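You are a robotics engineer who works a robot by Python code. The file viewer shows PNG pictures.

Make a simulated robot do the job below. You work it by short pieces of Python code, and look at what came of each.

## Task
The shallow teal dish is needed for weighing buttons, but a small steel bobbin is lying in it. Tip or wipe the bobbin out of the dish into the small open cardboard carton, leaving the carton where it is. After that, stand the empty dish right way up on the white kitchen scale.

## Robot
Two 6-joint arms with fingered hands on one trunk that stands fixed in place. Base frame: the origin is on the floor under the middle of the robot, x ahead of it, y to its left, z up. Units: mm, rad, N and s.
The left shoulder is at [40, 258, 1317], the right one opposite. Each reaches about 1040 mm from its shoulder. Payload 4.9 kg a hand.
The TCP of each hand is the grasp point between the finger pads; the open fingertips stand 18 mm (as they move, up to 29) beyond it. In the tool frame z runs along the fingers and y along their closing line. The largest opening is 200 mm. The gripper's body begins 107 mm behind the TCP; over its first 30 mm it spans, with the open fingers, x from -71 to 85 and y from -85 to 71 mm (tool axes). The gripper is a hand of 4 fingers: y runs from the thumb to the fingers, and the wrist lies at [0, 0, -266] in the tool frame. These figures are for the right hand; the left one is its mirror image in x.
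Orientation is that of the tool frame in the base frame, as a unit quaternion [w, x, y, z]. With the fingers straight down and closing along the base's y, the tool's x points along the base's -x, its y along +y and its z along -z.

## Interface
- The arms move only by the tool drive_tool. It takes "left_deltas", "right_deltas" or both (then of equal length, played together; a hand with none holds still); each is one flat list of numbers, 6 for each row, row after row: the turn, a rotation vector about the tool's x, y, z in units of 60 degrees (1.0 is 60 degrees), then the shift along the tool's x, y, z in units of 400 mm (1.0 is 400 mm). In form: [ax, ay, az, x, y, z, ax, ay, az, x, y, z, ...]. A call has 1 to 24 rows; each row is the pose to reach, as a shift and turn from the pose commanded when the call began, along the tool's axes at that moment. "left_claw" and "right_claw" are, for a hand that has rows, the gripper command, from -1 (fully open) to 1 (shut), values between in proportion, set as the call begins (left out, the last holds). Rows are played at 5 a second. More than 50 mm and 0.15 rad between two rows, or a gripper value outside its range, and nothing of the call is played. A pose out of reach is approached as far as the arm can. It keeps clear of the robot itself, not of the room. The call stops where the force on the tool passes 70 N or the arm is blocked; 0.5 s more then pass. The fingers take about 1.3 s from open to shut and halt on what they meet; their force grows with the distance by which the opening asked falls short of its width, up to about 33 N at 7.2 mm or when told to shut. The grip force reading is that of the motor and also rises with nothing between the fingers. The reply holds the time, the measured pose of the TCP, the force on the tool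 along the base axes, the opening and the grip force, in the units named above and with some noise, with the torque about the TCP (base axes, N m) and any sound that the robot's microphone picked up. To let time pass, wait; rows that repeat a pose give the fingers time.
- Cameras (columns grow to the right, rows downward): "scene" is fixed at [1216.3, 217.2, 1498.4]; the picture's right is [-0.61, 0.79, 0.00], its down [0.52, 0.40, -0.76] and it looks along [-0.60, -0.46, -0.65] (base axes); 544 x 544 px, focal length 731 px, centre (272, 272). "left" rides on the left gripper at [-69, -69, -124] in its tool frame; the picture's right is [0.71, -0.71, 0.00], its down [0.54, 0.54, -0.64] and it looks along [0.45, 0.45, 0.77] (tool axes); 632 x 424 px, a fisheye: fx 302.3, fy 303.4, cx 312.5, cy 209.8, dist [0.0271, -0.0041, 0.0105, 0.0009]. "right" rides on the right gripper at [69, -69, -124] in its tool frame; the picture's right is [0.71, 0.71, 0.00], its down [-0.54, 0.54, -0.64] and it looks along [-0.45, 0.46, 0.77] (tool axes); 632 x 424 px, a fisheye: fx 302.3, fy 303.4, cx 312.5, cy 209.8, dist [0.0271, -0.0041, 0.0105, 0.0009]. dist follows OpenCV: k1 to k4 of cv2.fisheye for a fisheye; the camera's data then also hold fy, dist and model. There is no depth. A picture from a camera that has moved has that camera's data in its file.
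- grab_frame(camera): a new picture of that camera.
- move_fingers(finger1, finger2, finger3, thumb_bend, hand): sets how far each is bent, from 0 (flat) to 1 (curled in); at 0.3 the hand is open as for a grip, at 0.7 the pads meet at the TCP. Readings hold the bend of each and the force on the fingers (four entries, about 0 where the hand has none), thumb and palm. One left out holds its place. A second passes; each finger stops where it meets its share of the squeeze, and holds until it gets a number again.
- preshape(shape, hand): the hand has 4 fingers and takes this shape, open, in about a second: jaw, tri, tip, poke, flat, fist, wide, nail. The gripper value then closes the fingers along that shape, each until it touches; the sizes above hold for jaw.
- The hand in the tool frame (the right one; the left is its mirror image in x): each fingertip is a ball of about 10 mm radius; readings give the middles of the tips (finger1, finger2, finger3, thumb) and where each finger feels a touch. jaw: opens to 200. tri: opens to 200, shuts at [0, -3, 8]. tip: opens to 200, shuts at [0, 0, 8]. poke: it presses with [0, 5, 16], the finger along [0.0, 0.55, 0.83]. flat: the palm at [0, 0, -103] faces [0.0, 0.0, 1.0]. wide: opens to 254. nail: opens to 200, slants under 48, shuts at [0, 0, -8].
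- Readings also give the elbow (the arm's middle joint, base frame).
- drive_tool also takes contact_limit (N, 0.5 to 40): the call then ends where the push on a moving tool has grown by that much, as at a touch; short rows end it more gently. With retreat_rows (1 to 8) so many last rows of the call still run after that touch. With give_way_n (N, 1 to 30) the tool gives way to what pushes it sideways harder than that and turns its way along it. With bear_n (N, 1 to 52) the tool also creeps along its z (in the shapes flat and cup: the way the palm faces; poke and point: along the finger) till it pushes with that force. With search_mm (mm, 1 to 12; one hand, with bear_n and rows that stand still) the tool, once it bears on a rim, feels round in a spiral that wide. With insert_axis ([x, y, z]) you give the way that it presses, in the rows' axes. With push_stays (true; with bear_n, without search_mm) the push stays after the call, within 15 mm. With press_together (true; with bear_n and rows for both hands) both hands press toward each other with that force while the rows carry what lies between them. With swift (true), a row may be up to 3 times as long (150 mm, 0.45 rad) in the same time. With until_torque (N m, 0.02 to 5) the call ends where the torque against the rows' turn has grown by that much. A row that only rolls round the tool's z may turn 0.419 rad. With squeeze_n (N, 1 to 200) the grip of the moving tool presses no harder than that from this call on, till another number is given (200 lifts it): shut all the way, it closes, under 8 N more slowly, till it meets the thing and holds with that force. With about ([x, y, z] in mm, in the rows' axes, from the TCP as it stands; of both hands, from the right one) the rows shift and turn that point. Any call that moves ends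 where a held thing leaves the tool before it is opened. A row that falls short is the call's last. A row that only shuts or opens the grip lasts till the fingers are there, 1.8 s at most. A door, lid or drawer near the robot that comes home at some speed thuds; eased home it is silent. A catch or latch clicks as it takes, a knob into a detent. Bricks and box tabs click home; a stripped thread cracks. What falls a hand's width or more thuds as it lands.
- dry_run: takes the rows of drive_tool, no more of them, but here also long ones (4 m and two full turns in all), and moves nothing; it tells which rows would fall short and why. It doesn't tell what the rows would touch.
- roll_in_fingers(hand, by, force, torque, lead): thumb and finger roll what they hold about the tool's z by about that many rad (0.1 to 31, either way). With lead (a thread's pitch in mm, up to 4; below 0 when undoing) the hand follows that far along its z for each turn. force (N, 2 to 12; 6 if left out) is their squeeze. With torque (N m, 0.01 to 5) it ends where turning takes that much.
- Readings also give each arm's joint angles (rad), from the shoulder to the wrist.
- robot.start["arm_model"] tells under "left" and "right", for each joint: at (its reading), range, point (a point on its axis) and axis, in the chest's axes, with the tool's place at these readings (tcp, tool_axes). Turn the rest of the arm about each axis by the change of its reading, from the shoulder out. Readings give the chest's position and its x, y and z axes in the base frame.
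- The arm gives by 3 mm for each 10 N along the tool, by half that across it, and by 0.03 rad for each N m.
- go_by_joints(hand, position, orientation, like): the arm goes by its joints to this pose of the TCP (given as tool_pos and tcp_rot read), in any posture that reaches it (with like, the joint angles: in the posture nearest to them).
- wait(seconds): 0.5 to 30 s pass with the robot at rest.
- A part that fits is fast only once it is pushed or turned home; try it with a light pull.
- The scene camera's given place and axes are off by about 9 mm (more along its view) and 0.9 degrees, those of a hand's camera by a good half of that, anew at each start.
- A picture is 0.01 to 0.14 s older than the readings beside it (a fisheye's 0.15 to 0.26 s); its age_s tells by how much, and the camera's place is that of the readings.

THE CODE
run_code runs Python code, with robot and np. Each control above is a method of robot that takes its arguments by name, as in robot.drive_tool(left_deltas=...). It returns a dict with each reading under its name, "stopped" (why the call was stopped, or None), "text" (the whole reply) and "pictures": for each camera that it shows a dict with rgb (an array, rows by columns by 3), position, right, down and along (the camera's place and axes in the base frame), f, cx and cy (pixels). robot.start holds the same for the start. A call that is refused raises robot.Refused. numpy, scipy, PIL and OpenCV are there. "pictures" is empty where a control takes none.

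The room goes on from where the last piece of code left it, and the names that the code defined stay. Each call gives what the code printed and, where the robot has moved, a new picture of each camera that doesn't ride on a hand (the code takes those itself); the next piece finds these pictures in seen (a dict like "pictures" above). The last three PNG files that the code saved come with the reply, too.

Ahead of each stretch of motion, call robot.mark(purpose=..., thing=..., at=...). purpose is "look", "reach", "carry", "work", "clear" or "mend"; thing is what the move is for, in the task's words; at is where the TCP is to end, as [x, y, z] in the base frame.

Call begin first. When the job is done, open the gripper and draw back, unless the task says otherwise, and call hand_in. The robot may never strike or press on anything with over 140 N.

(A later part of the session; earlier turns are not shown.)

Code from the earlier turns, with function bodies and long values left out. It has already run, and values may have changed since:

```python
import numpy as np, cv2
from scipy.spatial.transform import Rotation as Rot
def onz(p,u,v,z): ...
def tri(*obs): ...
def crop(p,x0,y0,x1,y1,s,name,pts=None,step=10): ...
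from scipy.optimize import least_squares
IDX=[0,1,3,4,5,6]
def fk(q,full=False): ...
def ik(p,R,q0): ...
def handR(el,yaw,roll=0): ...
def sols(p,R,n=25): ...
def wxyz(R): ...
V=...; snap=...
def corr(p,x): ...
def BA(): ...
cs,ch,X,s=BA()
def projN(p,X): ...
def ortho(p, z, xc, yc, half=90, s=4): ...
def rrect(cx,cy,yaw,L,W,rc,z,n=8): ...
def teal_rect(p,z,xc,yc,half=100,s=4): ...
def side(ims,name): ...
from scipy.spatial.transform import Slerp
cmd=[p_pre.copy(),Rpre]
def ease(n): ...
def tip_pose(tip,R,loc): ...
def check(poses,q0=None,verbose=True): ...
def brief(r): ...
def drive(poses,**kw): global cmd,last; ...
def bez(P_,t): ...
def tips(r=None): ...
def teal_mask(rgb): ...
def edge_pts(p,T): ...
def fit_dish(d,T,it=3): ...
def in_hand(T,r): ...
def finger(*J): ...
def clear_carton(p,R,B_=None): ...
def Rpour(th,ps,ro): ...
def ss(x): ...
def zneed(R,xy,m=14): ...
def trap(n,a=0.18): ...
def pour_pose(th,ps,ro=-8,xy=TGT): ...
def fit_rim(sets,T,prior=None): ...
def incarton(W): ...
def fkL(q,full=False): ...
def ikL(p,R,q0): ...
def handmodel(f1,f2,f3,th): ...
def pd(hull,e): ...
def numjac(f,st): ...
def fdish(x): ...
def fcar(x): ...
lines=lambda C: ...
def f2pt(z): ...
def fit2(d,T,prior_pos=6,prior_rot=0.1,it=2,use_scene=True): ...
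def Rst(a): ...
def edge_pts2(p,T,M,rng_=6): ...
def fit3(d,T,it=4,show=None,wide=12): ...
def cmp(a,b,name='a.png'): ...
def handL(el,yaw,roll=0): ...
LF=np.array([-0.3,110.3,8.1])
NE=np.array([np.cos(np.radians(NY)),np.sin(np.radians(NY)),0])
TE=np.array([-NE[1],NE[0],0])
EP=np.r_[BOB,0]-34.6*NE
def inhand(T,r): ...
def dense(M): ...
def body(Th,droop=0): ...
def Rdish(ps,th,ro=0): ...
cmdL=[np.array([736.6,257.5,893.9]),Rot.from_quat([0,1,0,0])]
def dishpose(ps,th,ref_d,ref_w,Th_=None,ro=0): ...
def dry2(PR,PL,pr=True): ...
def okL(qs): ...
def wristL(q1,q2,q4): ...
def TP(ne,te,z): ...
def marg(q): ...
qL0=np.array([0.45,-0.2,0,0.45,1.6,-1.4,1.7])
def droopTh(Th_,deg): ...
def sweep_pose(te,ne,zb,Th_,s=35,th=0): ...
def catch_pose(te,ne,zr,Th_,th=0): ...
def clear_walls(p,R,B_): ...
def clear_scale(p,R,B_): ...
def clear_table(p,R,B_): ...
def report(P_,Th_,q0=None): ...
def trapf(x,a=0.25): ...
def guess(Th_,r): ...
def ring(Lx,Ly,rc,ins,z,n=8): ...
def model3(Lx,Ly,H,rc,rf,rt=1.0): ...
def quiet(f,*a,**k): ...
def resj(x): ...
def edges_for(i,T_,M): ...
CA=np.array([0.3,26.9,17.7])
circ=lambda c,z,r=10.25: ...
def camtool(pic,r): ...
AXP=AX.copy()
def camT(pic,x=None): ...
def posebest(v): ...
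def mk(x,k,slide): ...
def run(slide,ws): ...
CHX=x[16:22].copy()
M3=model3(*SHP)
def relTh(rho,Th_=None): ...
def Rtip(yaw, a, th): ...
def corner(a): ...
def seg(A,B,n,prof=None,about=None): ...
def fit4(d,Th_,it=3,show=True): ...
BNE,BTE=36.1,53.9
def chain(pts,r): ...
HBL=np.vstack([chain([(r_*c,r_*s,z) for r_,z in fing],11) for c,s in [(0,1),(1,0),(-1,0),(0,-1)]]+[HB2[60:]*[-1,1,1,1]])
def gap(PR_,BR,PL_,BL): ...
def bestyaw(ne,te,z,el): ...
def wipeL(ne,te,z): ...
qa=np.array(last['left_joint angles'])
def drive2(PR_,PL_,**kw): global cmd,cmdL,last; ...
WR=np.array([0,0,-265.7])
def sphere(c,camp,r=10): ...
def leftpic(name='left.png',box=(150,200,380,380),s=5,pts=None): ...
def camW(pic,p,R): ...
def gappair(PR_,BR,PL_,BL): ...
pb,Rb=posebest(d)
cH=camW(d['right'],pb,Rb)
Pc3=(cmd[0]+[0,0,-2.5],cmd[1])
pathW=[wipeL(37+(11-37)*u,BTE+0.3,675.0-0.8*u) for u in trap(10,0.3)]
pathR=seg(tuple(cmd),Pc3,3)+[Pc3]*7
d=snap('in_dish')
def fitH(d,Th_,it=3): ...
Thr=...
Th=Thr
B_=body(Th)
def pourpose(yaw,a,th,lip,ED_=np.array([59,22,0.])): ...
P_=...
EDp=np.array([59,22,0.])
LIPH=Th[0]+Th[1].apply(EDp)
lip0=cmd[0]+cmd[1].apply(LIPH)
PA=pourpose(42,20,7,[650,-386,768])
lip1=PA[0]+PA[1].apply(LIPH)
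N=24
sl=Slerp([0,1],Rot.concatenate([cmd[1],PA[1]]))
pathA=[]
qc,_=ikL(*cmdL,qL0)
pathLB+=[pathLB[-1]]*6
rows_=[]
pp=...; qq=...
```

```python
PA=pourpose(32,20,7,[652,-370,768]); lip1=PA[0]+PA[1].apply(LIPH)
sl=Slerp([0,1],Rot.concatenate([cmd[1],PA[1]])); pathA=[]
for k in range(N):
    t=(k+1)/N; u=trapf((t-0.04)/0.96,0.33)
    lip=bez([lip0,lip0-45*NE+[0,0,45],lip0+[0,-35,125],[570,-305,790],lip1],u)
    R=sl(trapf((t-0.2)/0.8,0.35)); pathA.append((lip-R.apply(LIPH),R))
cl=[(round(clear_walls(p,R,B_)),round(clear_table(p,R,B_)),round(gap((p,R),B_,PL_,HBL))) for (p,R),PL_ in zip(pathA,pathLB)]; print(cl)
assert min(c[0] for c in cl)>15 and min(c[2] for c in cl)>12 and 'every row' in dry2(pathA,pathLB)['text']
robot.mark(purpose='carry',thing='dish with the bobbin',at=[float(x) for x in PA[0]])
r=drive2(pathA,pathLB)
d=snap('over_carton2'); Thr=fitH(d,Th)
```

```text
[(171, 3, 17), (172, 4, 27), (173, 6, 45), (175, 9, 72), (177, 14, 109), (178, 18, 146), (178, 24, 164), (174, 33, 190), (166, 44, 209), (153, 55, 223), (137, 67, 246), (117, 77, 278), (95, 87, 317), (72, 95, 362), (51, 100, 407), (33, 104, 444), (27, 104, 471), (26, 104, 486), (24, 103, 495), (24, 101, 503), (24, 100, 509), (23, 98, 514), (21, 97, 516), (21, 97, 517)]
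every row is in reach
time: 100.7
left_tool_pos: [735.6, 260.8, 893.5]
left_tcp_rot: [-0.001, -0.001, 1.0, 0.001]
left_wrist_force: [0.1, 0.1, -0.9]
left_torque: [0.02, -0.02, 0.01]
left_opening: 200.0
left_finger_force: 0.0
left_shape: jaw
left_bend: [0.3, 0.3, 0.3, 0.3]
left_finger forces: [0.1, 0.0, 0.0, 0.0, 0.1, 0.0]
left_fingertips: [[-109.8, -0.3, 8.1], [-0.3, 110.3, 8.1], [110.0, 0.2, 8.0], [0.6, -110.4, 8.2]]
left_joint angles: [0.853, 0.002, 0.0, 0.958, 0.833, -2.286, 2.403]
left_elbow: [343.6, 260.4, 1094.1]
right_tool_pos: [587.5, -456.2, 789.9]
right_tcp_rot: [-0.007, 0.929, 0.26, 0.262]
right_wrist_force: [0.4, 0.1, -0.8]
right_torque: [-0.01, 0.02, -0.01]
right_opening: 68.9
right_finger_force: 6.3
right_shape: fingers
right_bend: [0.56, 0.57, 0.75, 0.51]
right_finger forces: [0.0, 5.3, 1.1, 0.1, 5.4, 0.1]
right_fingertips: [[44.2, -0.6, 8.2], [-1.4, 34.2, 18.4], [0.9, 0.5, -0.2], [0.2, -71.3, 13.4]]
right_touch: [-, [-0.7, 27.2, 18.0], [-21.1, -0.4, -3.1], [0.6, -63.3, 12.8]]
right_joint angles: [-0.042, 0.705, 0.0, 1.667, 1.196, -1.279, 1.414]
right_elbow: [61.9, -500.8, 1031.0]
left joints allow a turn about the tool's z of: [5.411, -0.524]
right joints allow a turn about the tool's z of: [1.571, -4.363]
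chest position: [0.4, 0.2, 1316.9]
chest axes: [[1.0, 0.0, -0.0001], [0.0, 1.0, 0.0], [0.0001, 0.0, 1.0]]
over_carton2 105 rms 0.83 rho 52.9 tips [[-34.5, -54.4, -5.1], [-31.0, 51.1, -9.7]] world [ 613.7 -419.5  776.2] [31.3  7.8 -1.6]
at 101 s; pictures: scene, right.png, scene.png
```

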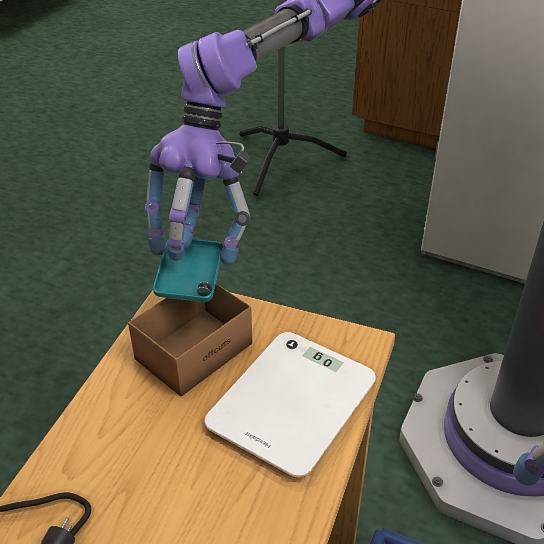

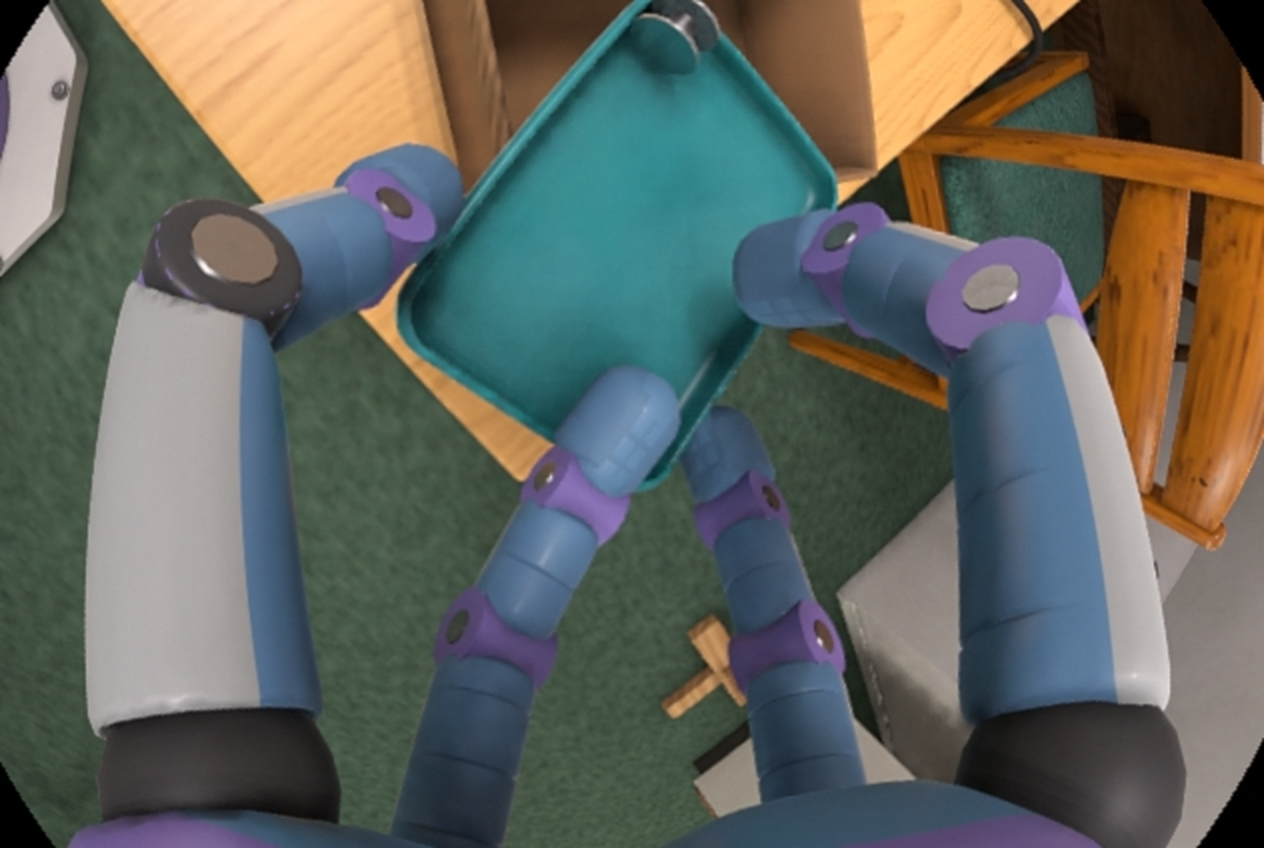

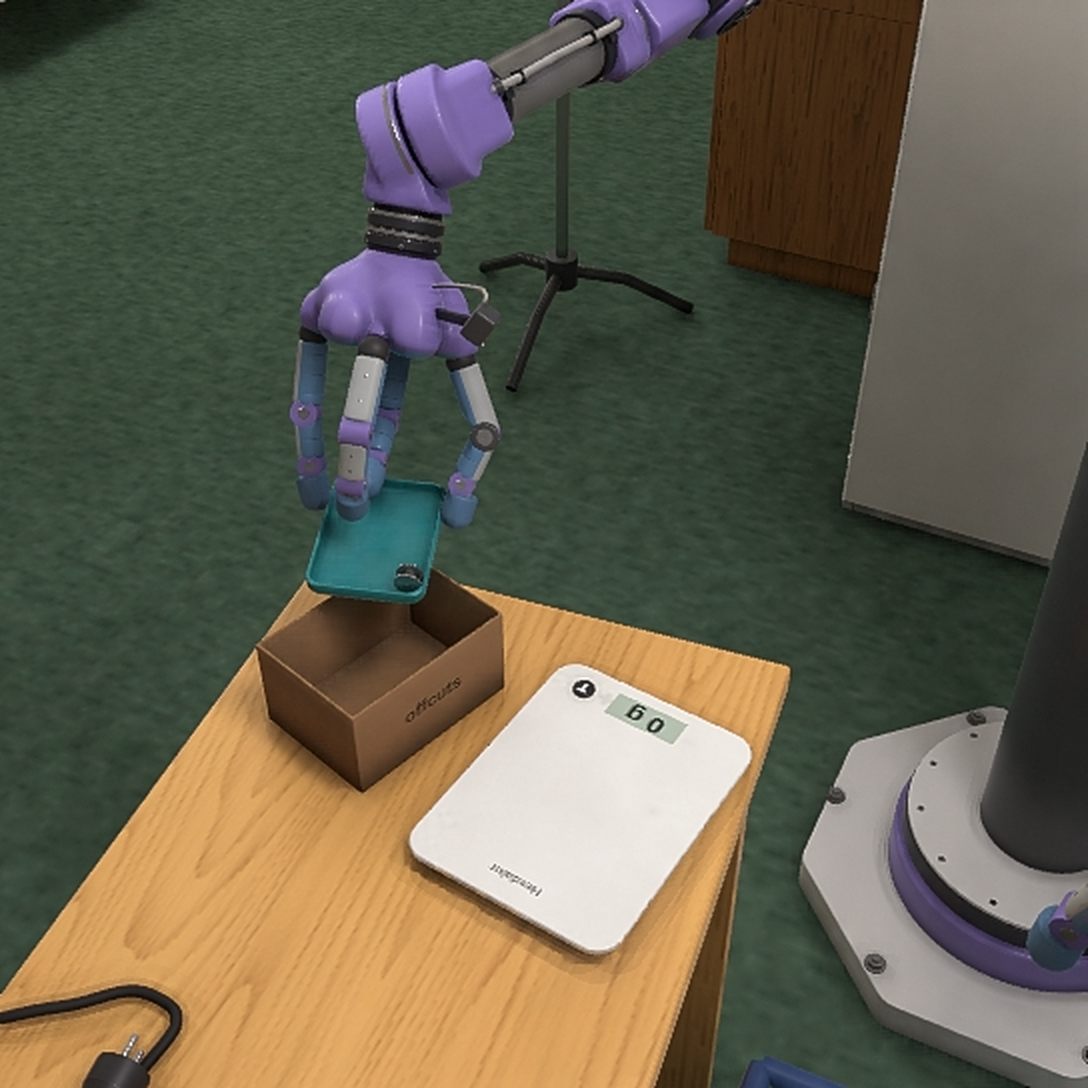

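```python
ED2=np.array([57,32,0.]); LIP2=Th[0]+Th[1].apply(ED2); l0=cmd[0]+cmd[1].apply(LIP2); print(l0.round(1))
def pourat(th):
    yaw=np.interp(th,[7,30,50,70,88,105,118],[32,45,62,85,110,128,132])
    s=ss(np.clip((th-7)/30,0,1)); xy=l0[:2]*(1-s)+np.array([655,-380.])*s
    z=np.interp(th,[7,20,35,55,75,90,118],[l0[2],758,745,733,728,728,735])
    return pourpose(yaw,20,th,[*xy,z],ED2)
pathP=[pourat(7+(88-7)*u) for u in trap(20,0.2)]
report(pathP,Th)
ext=[pourat(t_) for t_ in (92,96,100,104,108,112,116)]
print([ (round(clear_walls(p,R,B_)),q[IDX].round(2).tolist()) for (p,R),q in zip(ext,check(pathP+ext,verbose=False)[20:])])
r=dry2(pathP+ext[1::2],None)
```

```text
[ 645.  -362.6  767.8]
[ 590. -457.  791.] step 1 0.013 dish [32.  7. -3.] clr carton 20.8 scale 114.7 table 96.6 [-0.03  0.7   1.66  1.19 -1.31  1.4 ] ik 0.0
[ 592. -457.  793.] step 3 0.039 dish [33.  9. -3.] clr carton 20.4 scale 114.3 table 95.1 [-0.    0.68  1.66  1.18 -1.37  1.4 ] ik 0.0
[ 597. -459.  796.] step 6 0.064 dish [35. 12. -4.] clr carton 19.5 scale 114.4 table 92.8 [ 0.04  0.65  1.64  1.16 -1.46  1.4 ] ik 0.0
[ 604. -462.  801.] step 9 0.089 dish [37. 16. -6.] clr carton 18.1 scale 115.6 table 89.5 [ 0.11  0.6   1.62  1.13 -1.58  1.38] ik 0.0
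[ 614. -464.  806.] step 11 0.101 dish [39. 21. -8.] clr carton 15.8 scale 117.9 table 85.6 [ 0.18  0.55  1.58  1.07 -1.7   1.35] ik 0.0
[ 623. -466.  810.] step 10 0.101 dish [ 41.  26. -10.] clr carton 13.3 scale 120.3 table 81.5 [ 0.24  0.49  1.55  1.   -1.8   1.31] ik 0.0
[ 632. -466.  814.] step 10 0.108 dish [ 44.  30. -12.] clr carton 11.4 scale 122.2 table 77.4 [ 0.29  0.43  1.52  0.92 -1.87  1.25] ik 0.0
[ 642. -462.  818.] step 11 0.116 dish [ 47.  35. -15.] clr carton 11.7 scale 121.9 table 74.1 [ 0.33  0.37  1.49  0.82 -1.91  1.16] ik 0.0
[ 650. -456.  822.] step 11 0.116 dish [ 49.  39. -17.] clr carton 14.2 scale 120.9 table 71.6 [ 0.36  0.31  1.48  0.71 -1.93  1.08] ik 0.0
[ 657. -449.  825.] step 11 0.116 dish [ 52.  44. -21.] clr carton 17.8 scale 120.0 table 69.0 [ 0.37  0.26  1.47  0.58 -1.93  0.98] ik 0.0
[ 663. -441.  827.] step 11 0.126 dish [ 54.  48. -24.] clr carton 18.9 scale 119.1 table 66.6 [ 0.37  0.2   1.47  0.45 -1.9   0.86] ik 0.0
[ 669. -431.  830.] step 12 0.135 dish [ 57.  53. -28.] clr carton 17.4 scale 118.6 table 65.1 [ 0.36  0.15  1.49  0.32 -1.84  0.73] ik 0.0
[ 674. -421.  833.] step 12 0.135 dish [ 58.  57. -34.] clr carton 17.1 scale 118.5 table 64.5 [ 0.33  0.1   1.52  0.19 -1.76  0.59] ik 0.0
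[ 676. -410.  835.] step 11 0.135 dish [ 59.  61. -40.] clr carton 17.6 scale 118.1 table 64.0 [ 0.29  0.06  1.55  0.06 -1.66  0.45] ik 0.0
[ 676. -398.  837.] step 12 0.144 dish [ 58.  64. -48.] clr carton 19.2 scale 117.3 table 63.5 [ 0.23  0.02  1.6  -0.06 -1.54  0.3 ] ik 0.0
[ 674. -387.  838.] step 12 0.151 dish [ 56.  67. -58.] clr carton 22.3 scale 112.7 table 63.8 [ 0.16 -0.    1.65 -0.16 -1.39  0.15] ik 0.0
[ 670. -378.  839.] step 10 0.131 dish [ 52.  69. -69.] clr carton 23.2 scale 107.4 table 64.4 [ 0.09 -0.01  1.7  -0.22 -1.25  0.02] ik 0.0
[ 666. -372.  839.] step 7 0.094 dish [ 49.  70. -77.] clr carton 19.9 scale 103.6 table 64.9 [ 0.04 -0.01  1.73 -0.26 -1.15 -0.07] ik 0.0
[ 663. -369.  839.] step 4 0.056 dish [ 46.  70. -82.] clr carton 17.8 scale 101.4 table 65.2 [ 0.01 -0.01  1.75 -0.28 -1.08 -0.12] ik 0.0
[ 662. -368.  839.] step 1 0.018 dish [ 45.  70. -84.] clr carton 17.1 scale 100.8 table 65.3 [-0.   -0.01  1.75 -0.28 -1.06 -0.13] ik 0.0
[(14, [-0.06, -0.0, 1.78, -0.34, -0.92, -0.2]), (13, [-0.12, 0.01, 1.79, -0.39, -0.78, -0.26]), (12, [-0.17, 0.04, 1.8, -0.44, -0.64, -0.3]), (11, [-0.22, 0.08, 1.8, -0.51, -0.49, -0.31]), (12, [-0.25, 0.08, 1.78, -0.72, -0.38, -0.19]), (12, [-0.27, 0.08, 1.75, -1.08, -0.29, 0.1]), (12, [-0.29, 0.08, 1.71, -1.6, -0.25, 0.59])]
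every row is in reach
at 101 s; pictures: scene
```

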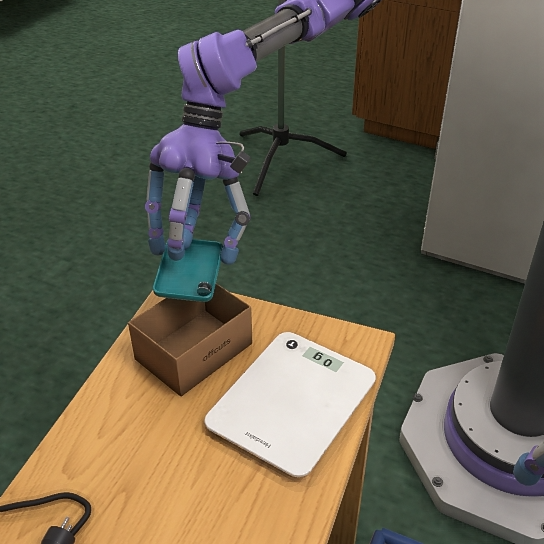

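```python
pathP=[pourat(7+(88-7)*u) for u in trap(22,0.2)]
stp=[(a[1].inv()*b[1]).magnitude() for a,b in zip([tuple(cmd)]+pathP[:-1],pathP)]; print(max(stp))
robot.mark(purpose='work',thing='bobbin out of the dish into the carton',at=[float(x) for x in pathP[-1][0]])
r=drive(pathP); print([l for l in r['text'].split('\n') if 'sound' in l or 'heard' in l or 'micro' in l])
d=snap('tipped'); Thr=fitH(d,Th)
```

```text
0.13744640624483062
{'stopped': None, 'time': 105.7, 'right_tool_pos': [662.9, -368.5, 839.8], 'right_tcp_rot': [0.475, 0.425, 0.771, -0.006], 'right_wrist_force': [-1.0, -0.3, -1.3], 'right_torque': [0.0, 0.01, 0.06], 'right_opening': 68.9, 'right_finger_force': 5.7, 'right_shape': 'fingers', 'right_bend': [0.56, 0.57, 0.74, 0.51], 'right_finger forces': [0.0, 5.4, 0.2, 0.0, 5.7, 0.1], 'right_fingertips': [[44.2, -0.6, 8.2], [-0.1, 34.1, 18.9], [-0.7, 0.4, 1.4], [0.2, -71.3, 13.4]], 'right_touch': [None, [-0.2, 26.6, 18.2], None, [0.6, -63.1, 13.5]], 'right_joint angles': [0.0, -0.002, 0.0, 1.756, -0.267, -1.066, -0.129], 'right_elbow': [72.5, -253.9, 941.6]}
["right joints allow a turn about the tool's z of: [3.142, -2.793]"]
[]
tipped 95 rms 0.72 rho 58.3 tips [[-34.7, -53.8, -3.8], [-31.3, 51.7, -6.1]] world [ 664.5 -374.   792.3] [ 58.3  69.5 -72.9]
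at 106 s; pictures: scene, right.png, scene.png
```

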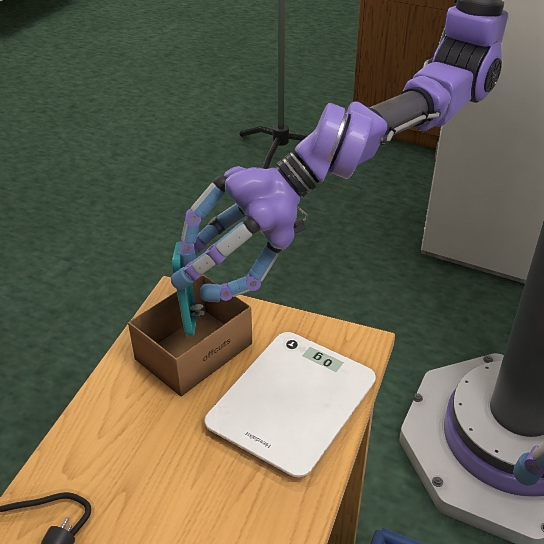

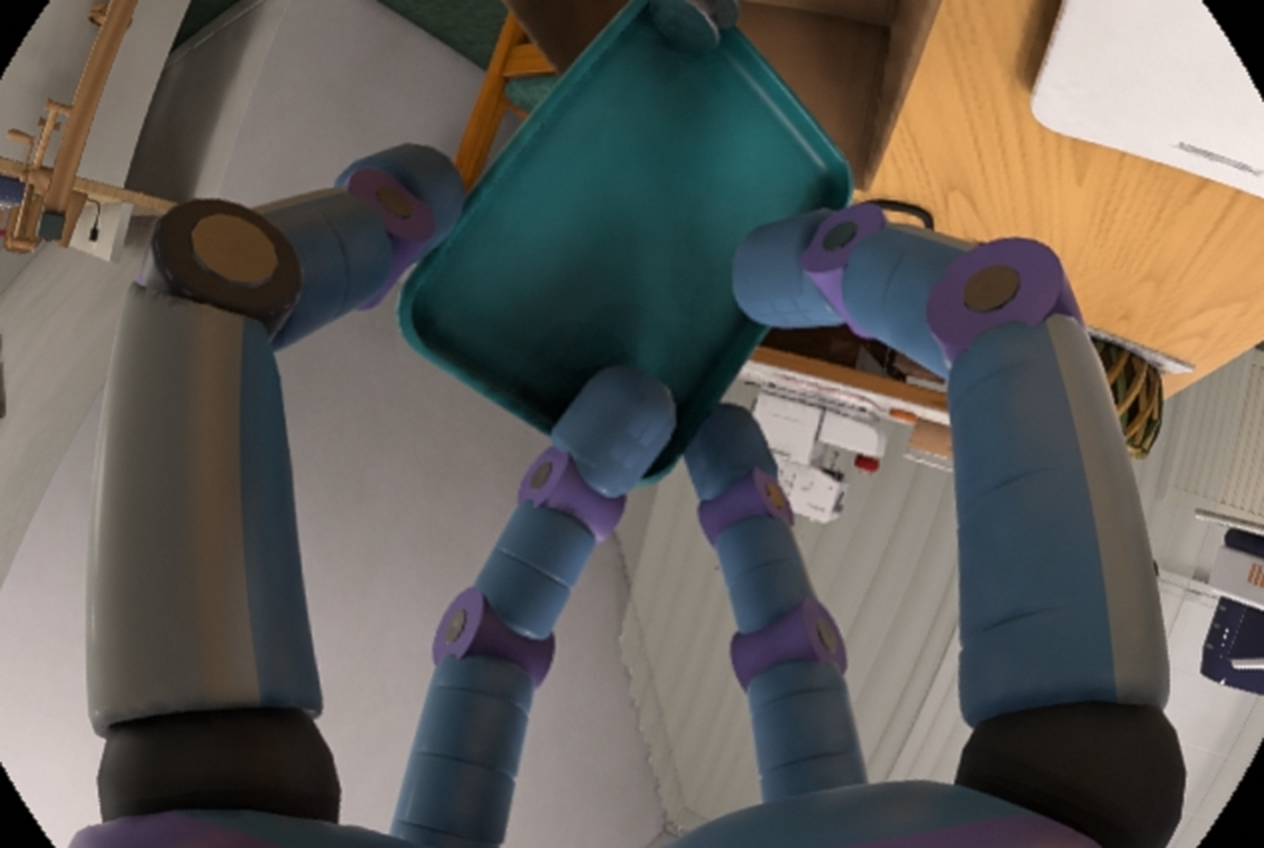

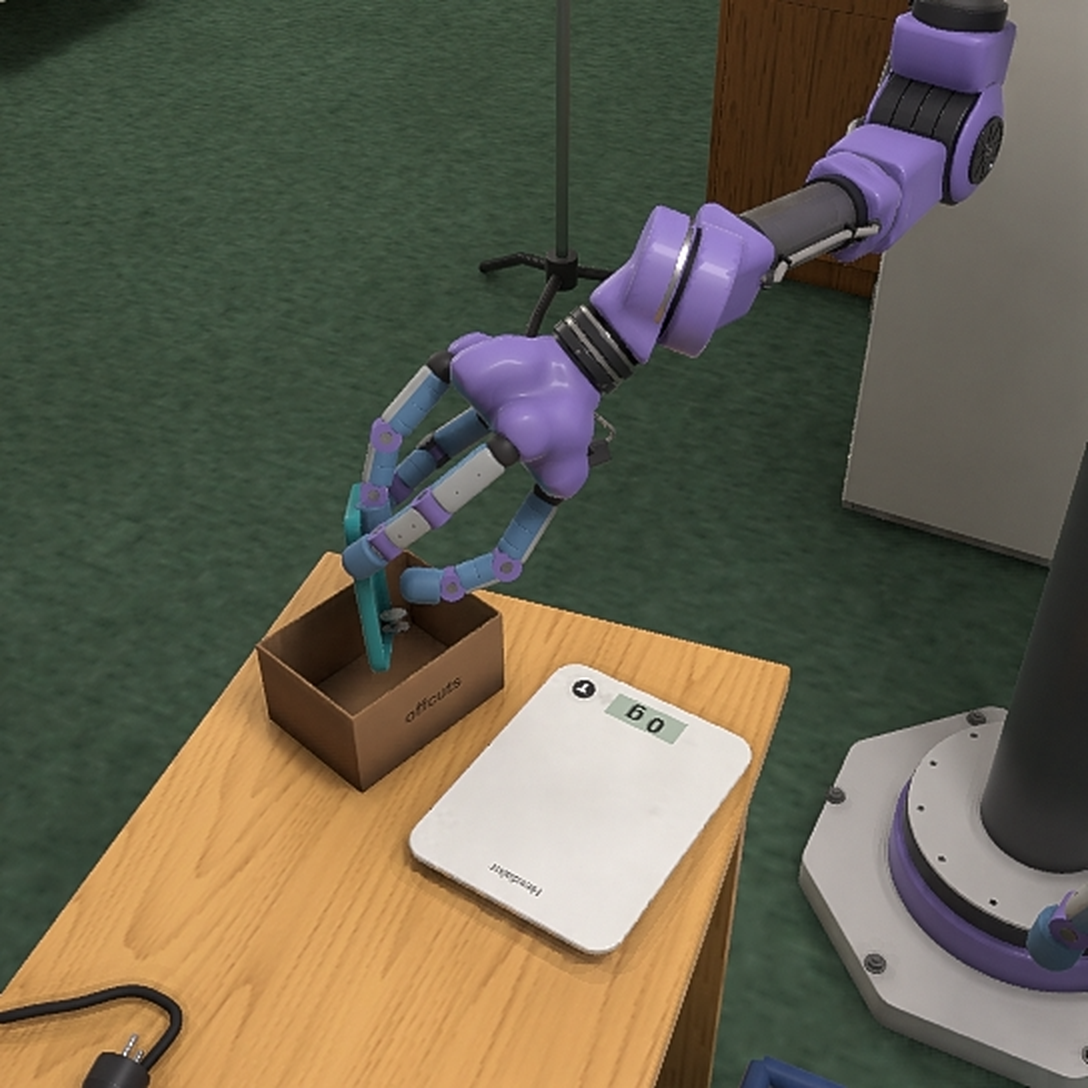

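```python
d=snap('tipped_b')
crop(d['right'],290,0,410,70,9,'a.png',step=20); crop(d['scene'],165,270,235,345,12,'b.png',step=20)
cS=corr(d['scene'],cs); cH=camW(d['right'],*posebest(d))
print(tri((cS,197.7,310),(cH,348,7)))
Bn=body(Thr)
pathQ=[pourat(88+(110-88)*u) for u in trap(9,0.3)]
for P_,q in zip(pathQ,check(pathQ,verbose=False)):
    Rd=P_[1]*Thr[1]; print(round(np.degrees(np.arccos(Rd.apply([0,0,1])[2])),1),(P_[0]+P_[1].apply(Thr[0]+Thr[1].apply([50,30,3]))).round(),round(clear_walls(*P_,Bn),1),q[IDX].round(2))
print([round((a[1].inv()*b[1]).magnitude(),3) for a,b in zip([tuple(cmd)]+pathQ[:-1],pathQ)])
r=dry2(pathQ,None)
```

```text
(array([ 650.7, -374.2,  735.6]), [1.5, 1.5])
85.2 [ 649. -375.  735.] 12.9 [-0.01 -0.01  1.76 -0.29 -1.04 -0.14]
87.2 [ 649. -375.  735.] 11.5 [-0.04 -0.    1.77 -0.32 -0.97 -0.18]
90.4 [ 648. -375.  735.] 10.0 [-0.09  0.    1.79 -0.36 -0.86 -0.23]
93.9 [ 648. -376.  736.] 9.0 [-0.14  0.02  1.8  -0.4  -0.74 -0.28]
97.3 [ 647. -376.  736.] 8.3 [-0.18  0.05  1.8  -0.45 -0.61 -0.31]
100.8 [ 647. -376.  736.] 8.0 [-0.22  0.08  1.8  -0.52 -0.48 -0.31]
104.0 [ 647. -376.  737.] 8.1 [-0.25  0.08  1.78 -0.68 -0.39 -0.21]
105.9 [ 646. -376.  737.] 8.1 [-0.26  0.08  1.77 -0.82 -0.34 -0.11]
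106.5 [ 646. -376.  737.] 8.1 [-0.26  0.08  1.76 -0.88 -0.33 -0.06]
[0.017, 0.05, 0.081, 0.089, 0.089, 0.089, 0.061, 0.035, 0.012]
every row is in reach
at 106 s; pictures: scene, scene.png, a.png, b.png
```

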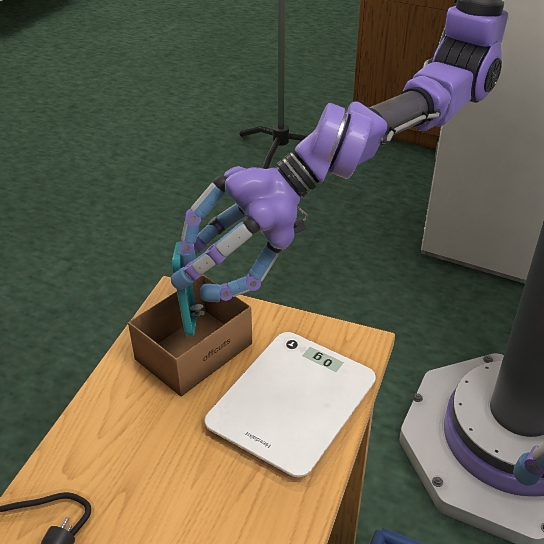

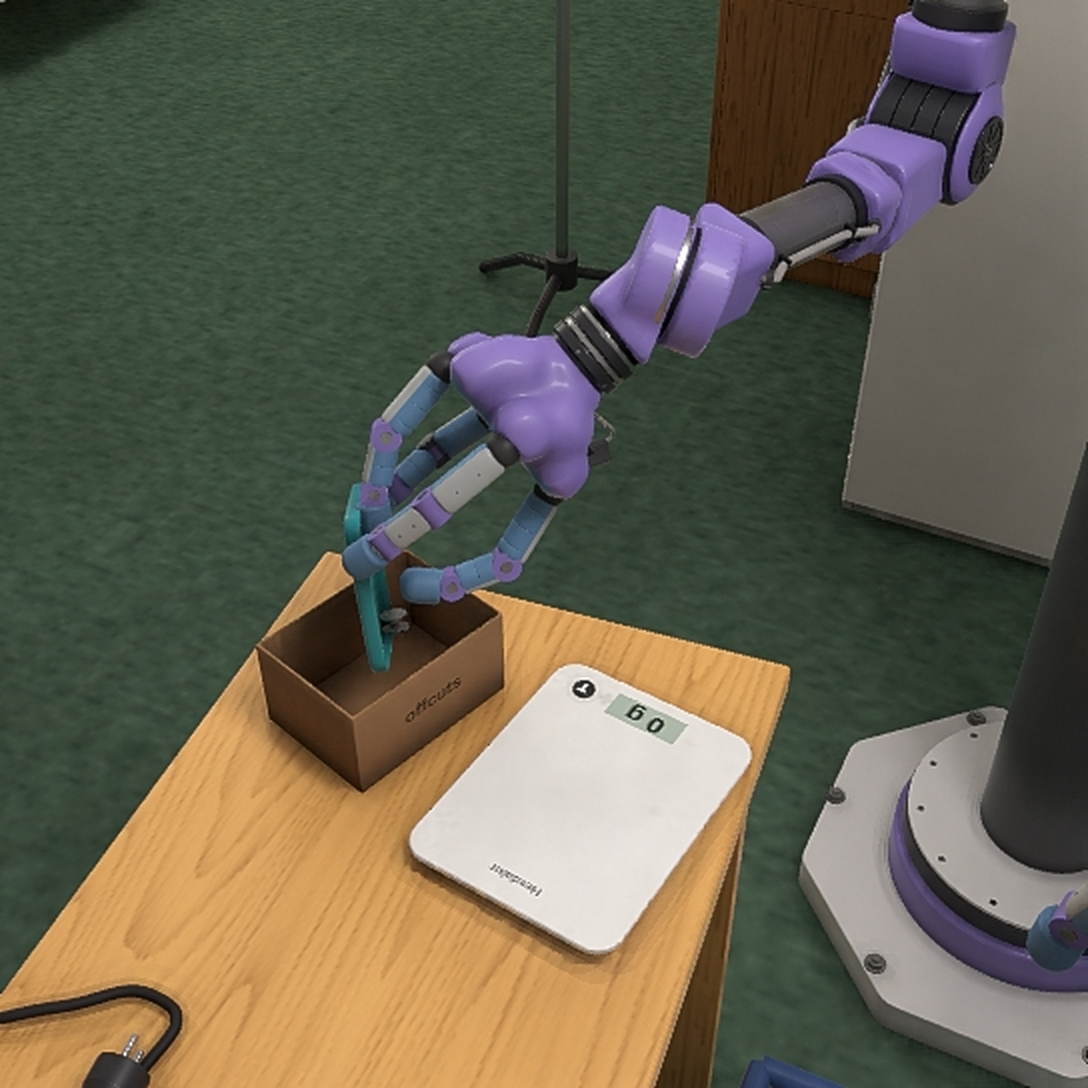

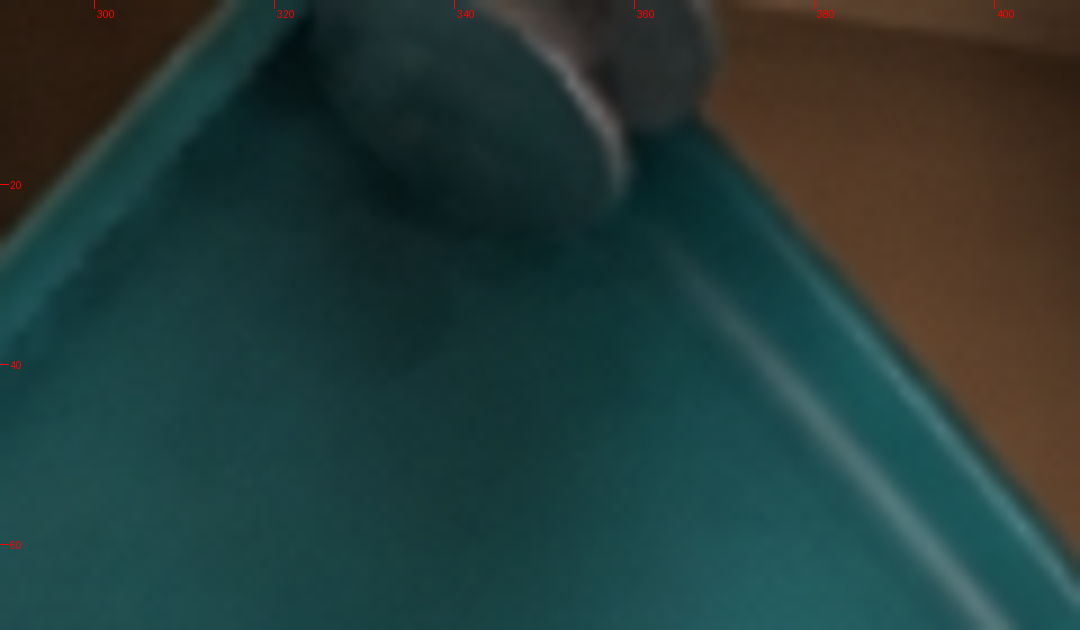

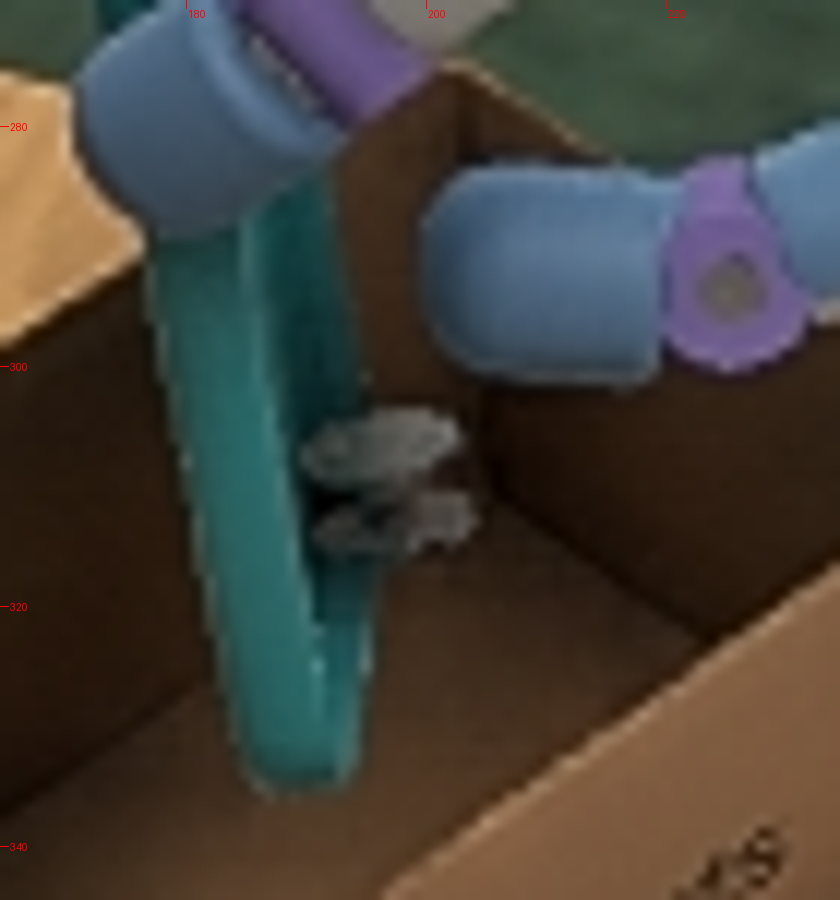

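```python
best=None
for dy in (-6,-3,0,3):
  for dx in (0,6):
    us=trap(8,0.3); pq=[(lambda P_,u:(P_[0]+u*np.array([dx,dy,0.]),P_[1]))(pourat(88+(106-88)*u),u) for u in us]
    c=min(clear_walls(*P_,Bn) for P_ in pq[2:]); print(dx,dy,round(c,1))
    if best is None or c>best[0]+0.3: best=(c,pq)
pathQ=best[1]; assert best[0]>8 and 'every row' in dry2(pathQ,None)['text']
robot.mark(purpose='work',thing='bobbin out of the dish into the carton',at=[float(x) for x in pathQ[-1][0]])
r=drive(pathQ); print(r['text'][-300:])
d=snap('tipped2'); Thr=fitH(d,Thr)
crop(d['scene'],120,260,270,410,7,'b.png',step=20)
```

```text
0 -6 10.2
6 -6 10.0
0 -3 9.0
6 -3 8.7
0 0 8.0
6 0 7.9
0 3 6.6
6 3 6.4
every row is in reach
{'stopped': None, 'time': 107.6, 'right_tool_pos': [628.7, -354.6, 835.3], 'right_tcp_rot': [0.6, 0.247, 0.76, 0.036], 'right_wrist_force': [0.4, 0.8, -0.7], 'right_torque': [0.04, 0.02, -0.05], 'right_opening': 68.9, 'right_finger_force': 5.5, 'right_shape': 'fingers', 'right_bend': [0.56, 0.57, 0.74, 0.51], 'right_finger forces': [0.0, 5.4, 0.1, 0.1, 5.6, 0.1], 'right_fingertips': [[44.2, -0.6, 8.2], [0.9, 33.9, 19.1], [-0.3, 0.1, 0.6], [0.2, -71.3, 13.4]], 'right_touch': [None, [0.1, 27.3, 18.4], None, [0.1, -63.3, 12.9]], 'right_joint angles': [-0.237, 0.103, 0.0, 1.794, -0.571, -0.442, -0.26], 'right_elbow': [-17.0, -298.2, 946.4]}
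["right joints allow a turn about the tool's z of: [3.142, -2.618]"]
-, [0.1, -63.3, 12.9]]
right_joint angles: [-0.237, 0.103, 0.0, 1.794, -0.571, -0.442, -0.26]
right_elbow: [-17.0, -298.2, 946.4]
right joints allow a turn about the tool's z of: [3.142, -2.618]
chest position: [0.4, 0.2, 1316.9]
chest axes: [[1.0, 0.0, -0.0001], [0.0, 1.0, 0.0], [0.0001, 0.0, 1.0]]
tipped2 99 rms 0.66 rho 62.1 tips [[-34.2, -53.4, -3.0], [-31.1, 51.9, -5.6]] world [ 642.6 -366.5  792.4] [  36.6   70.  -116.4]
at 108 s; pictures: scene, right.png, scene.png, b.png
```

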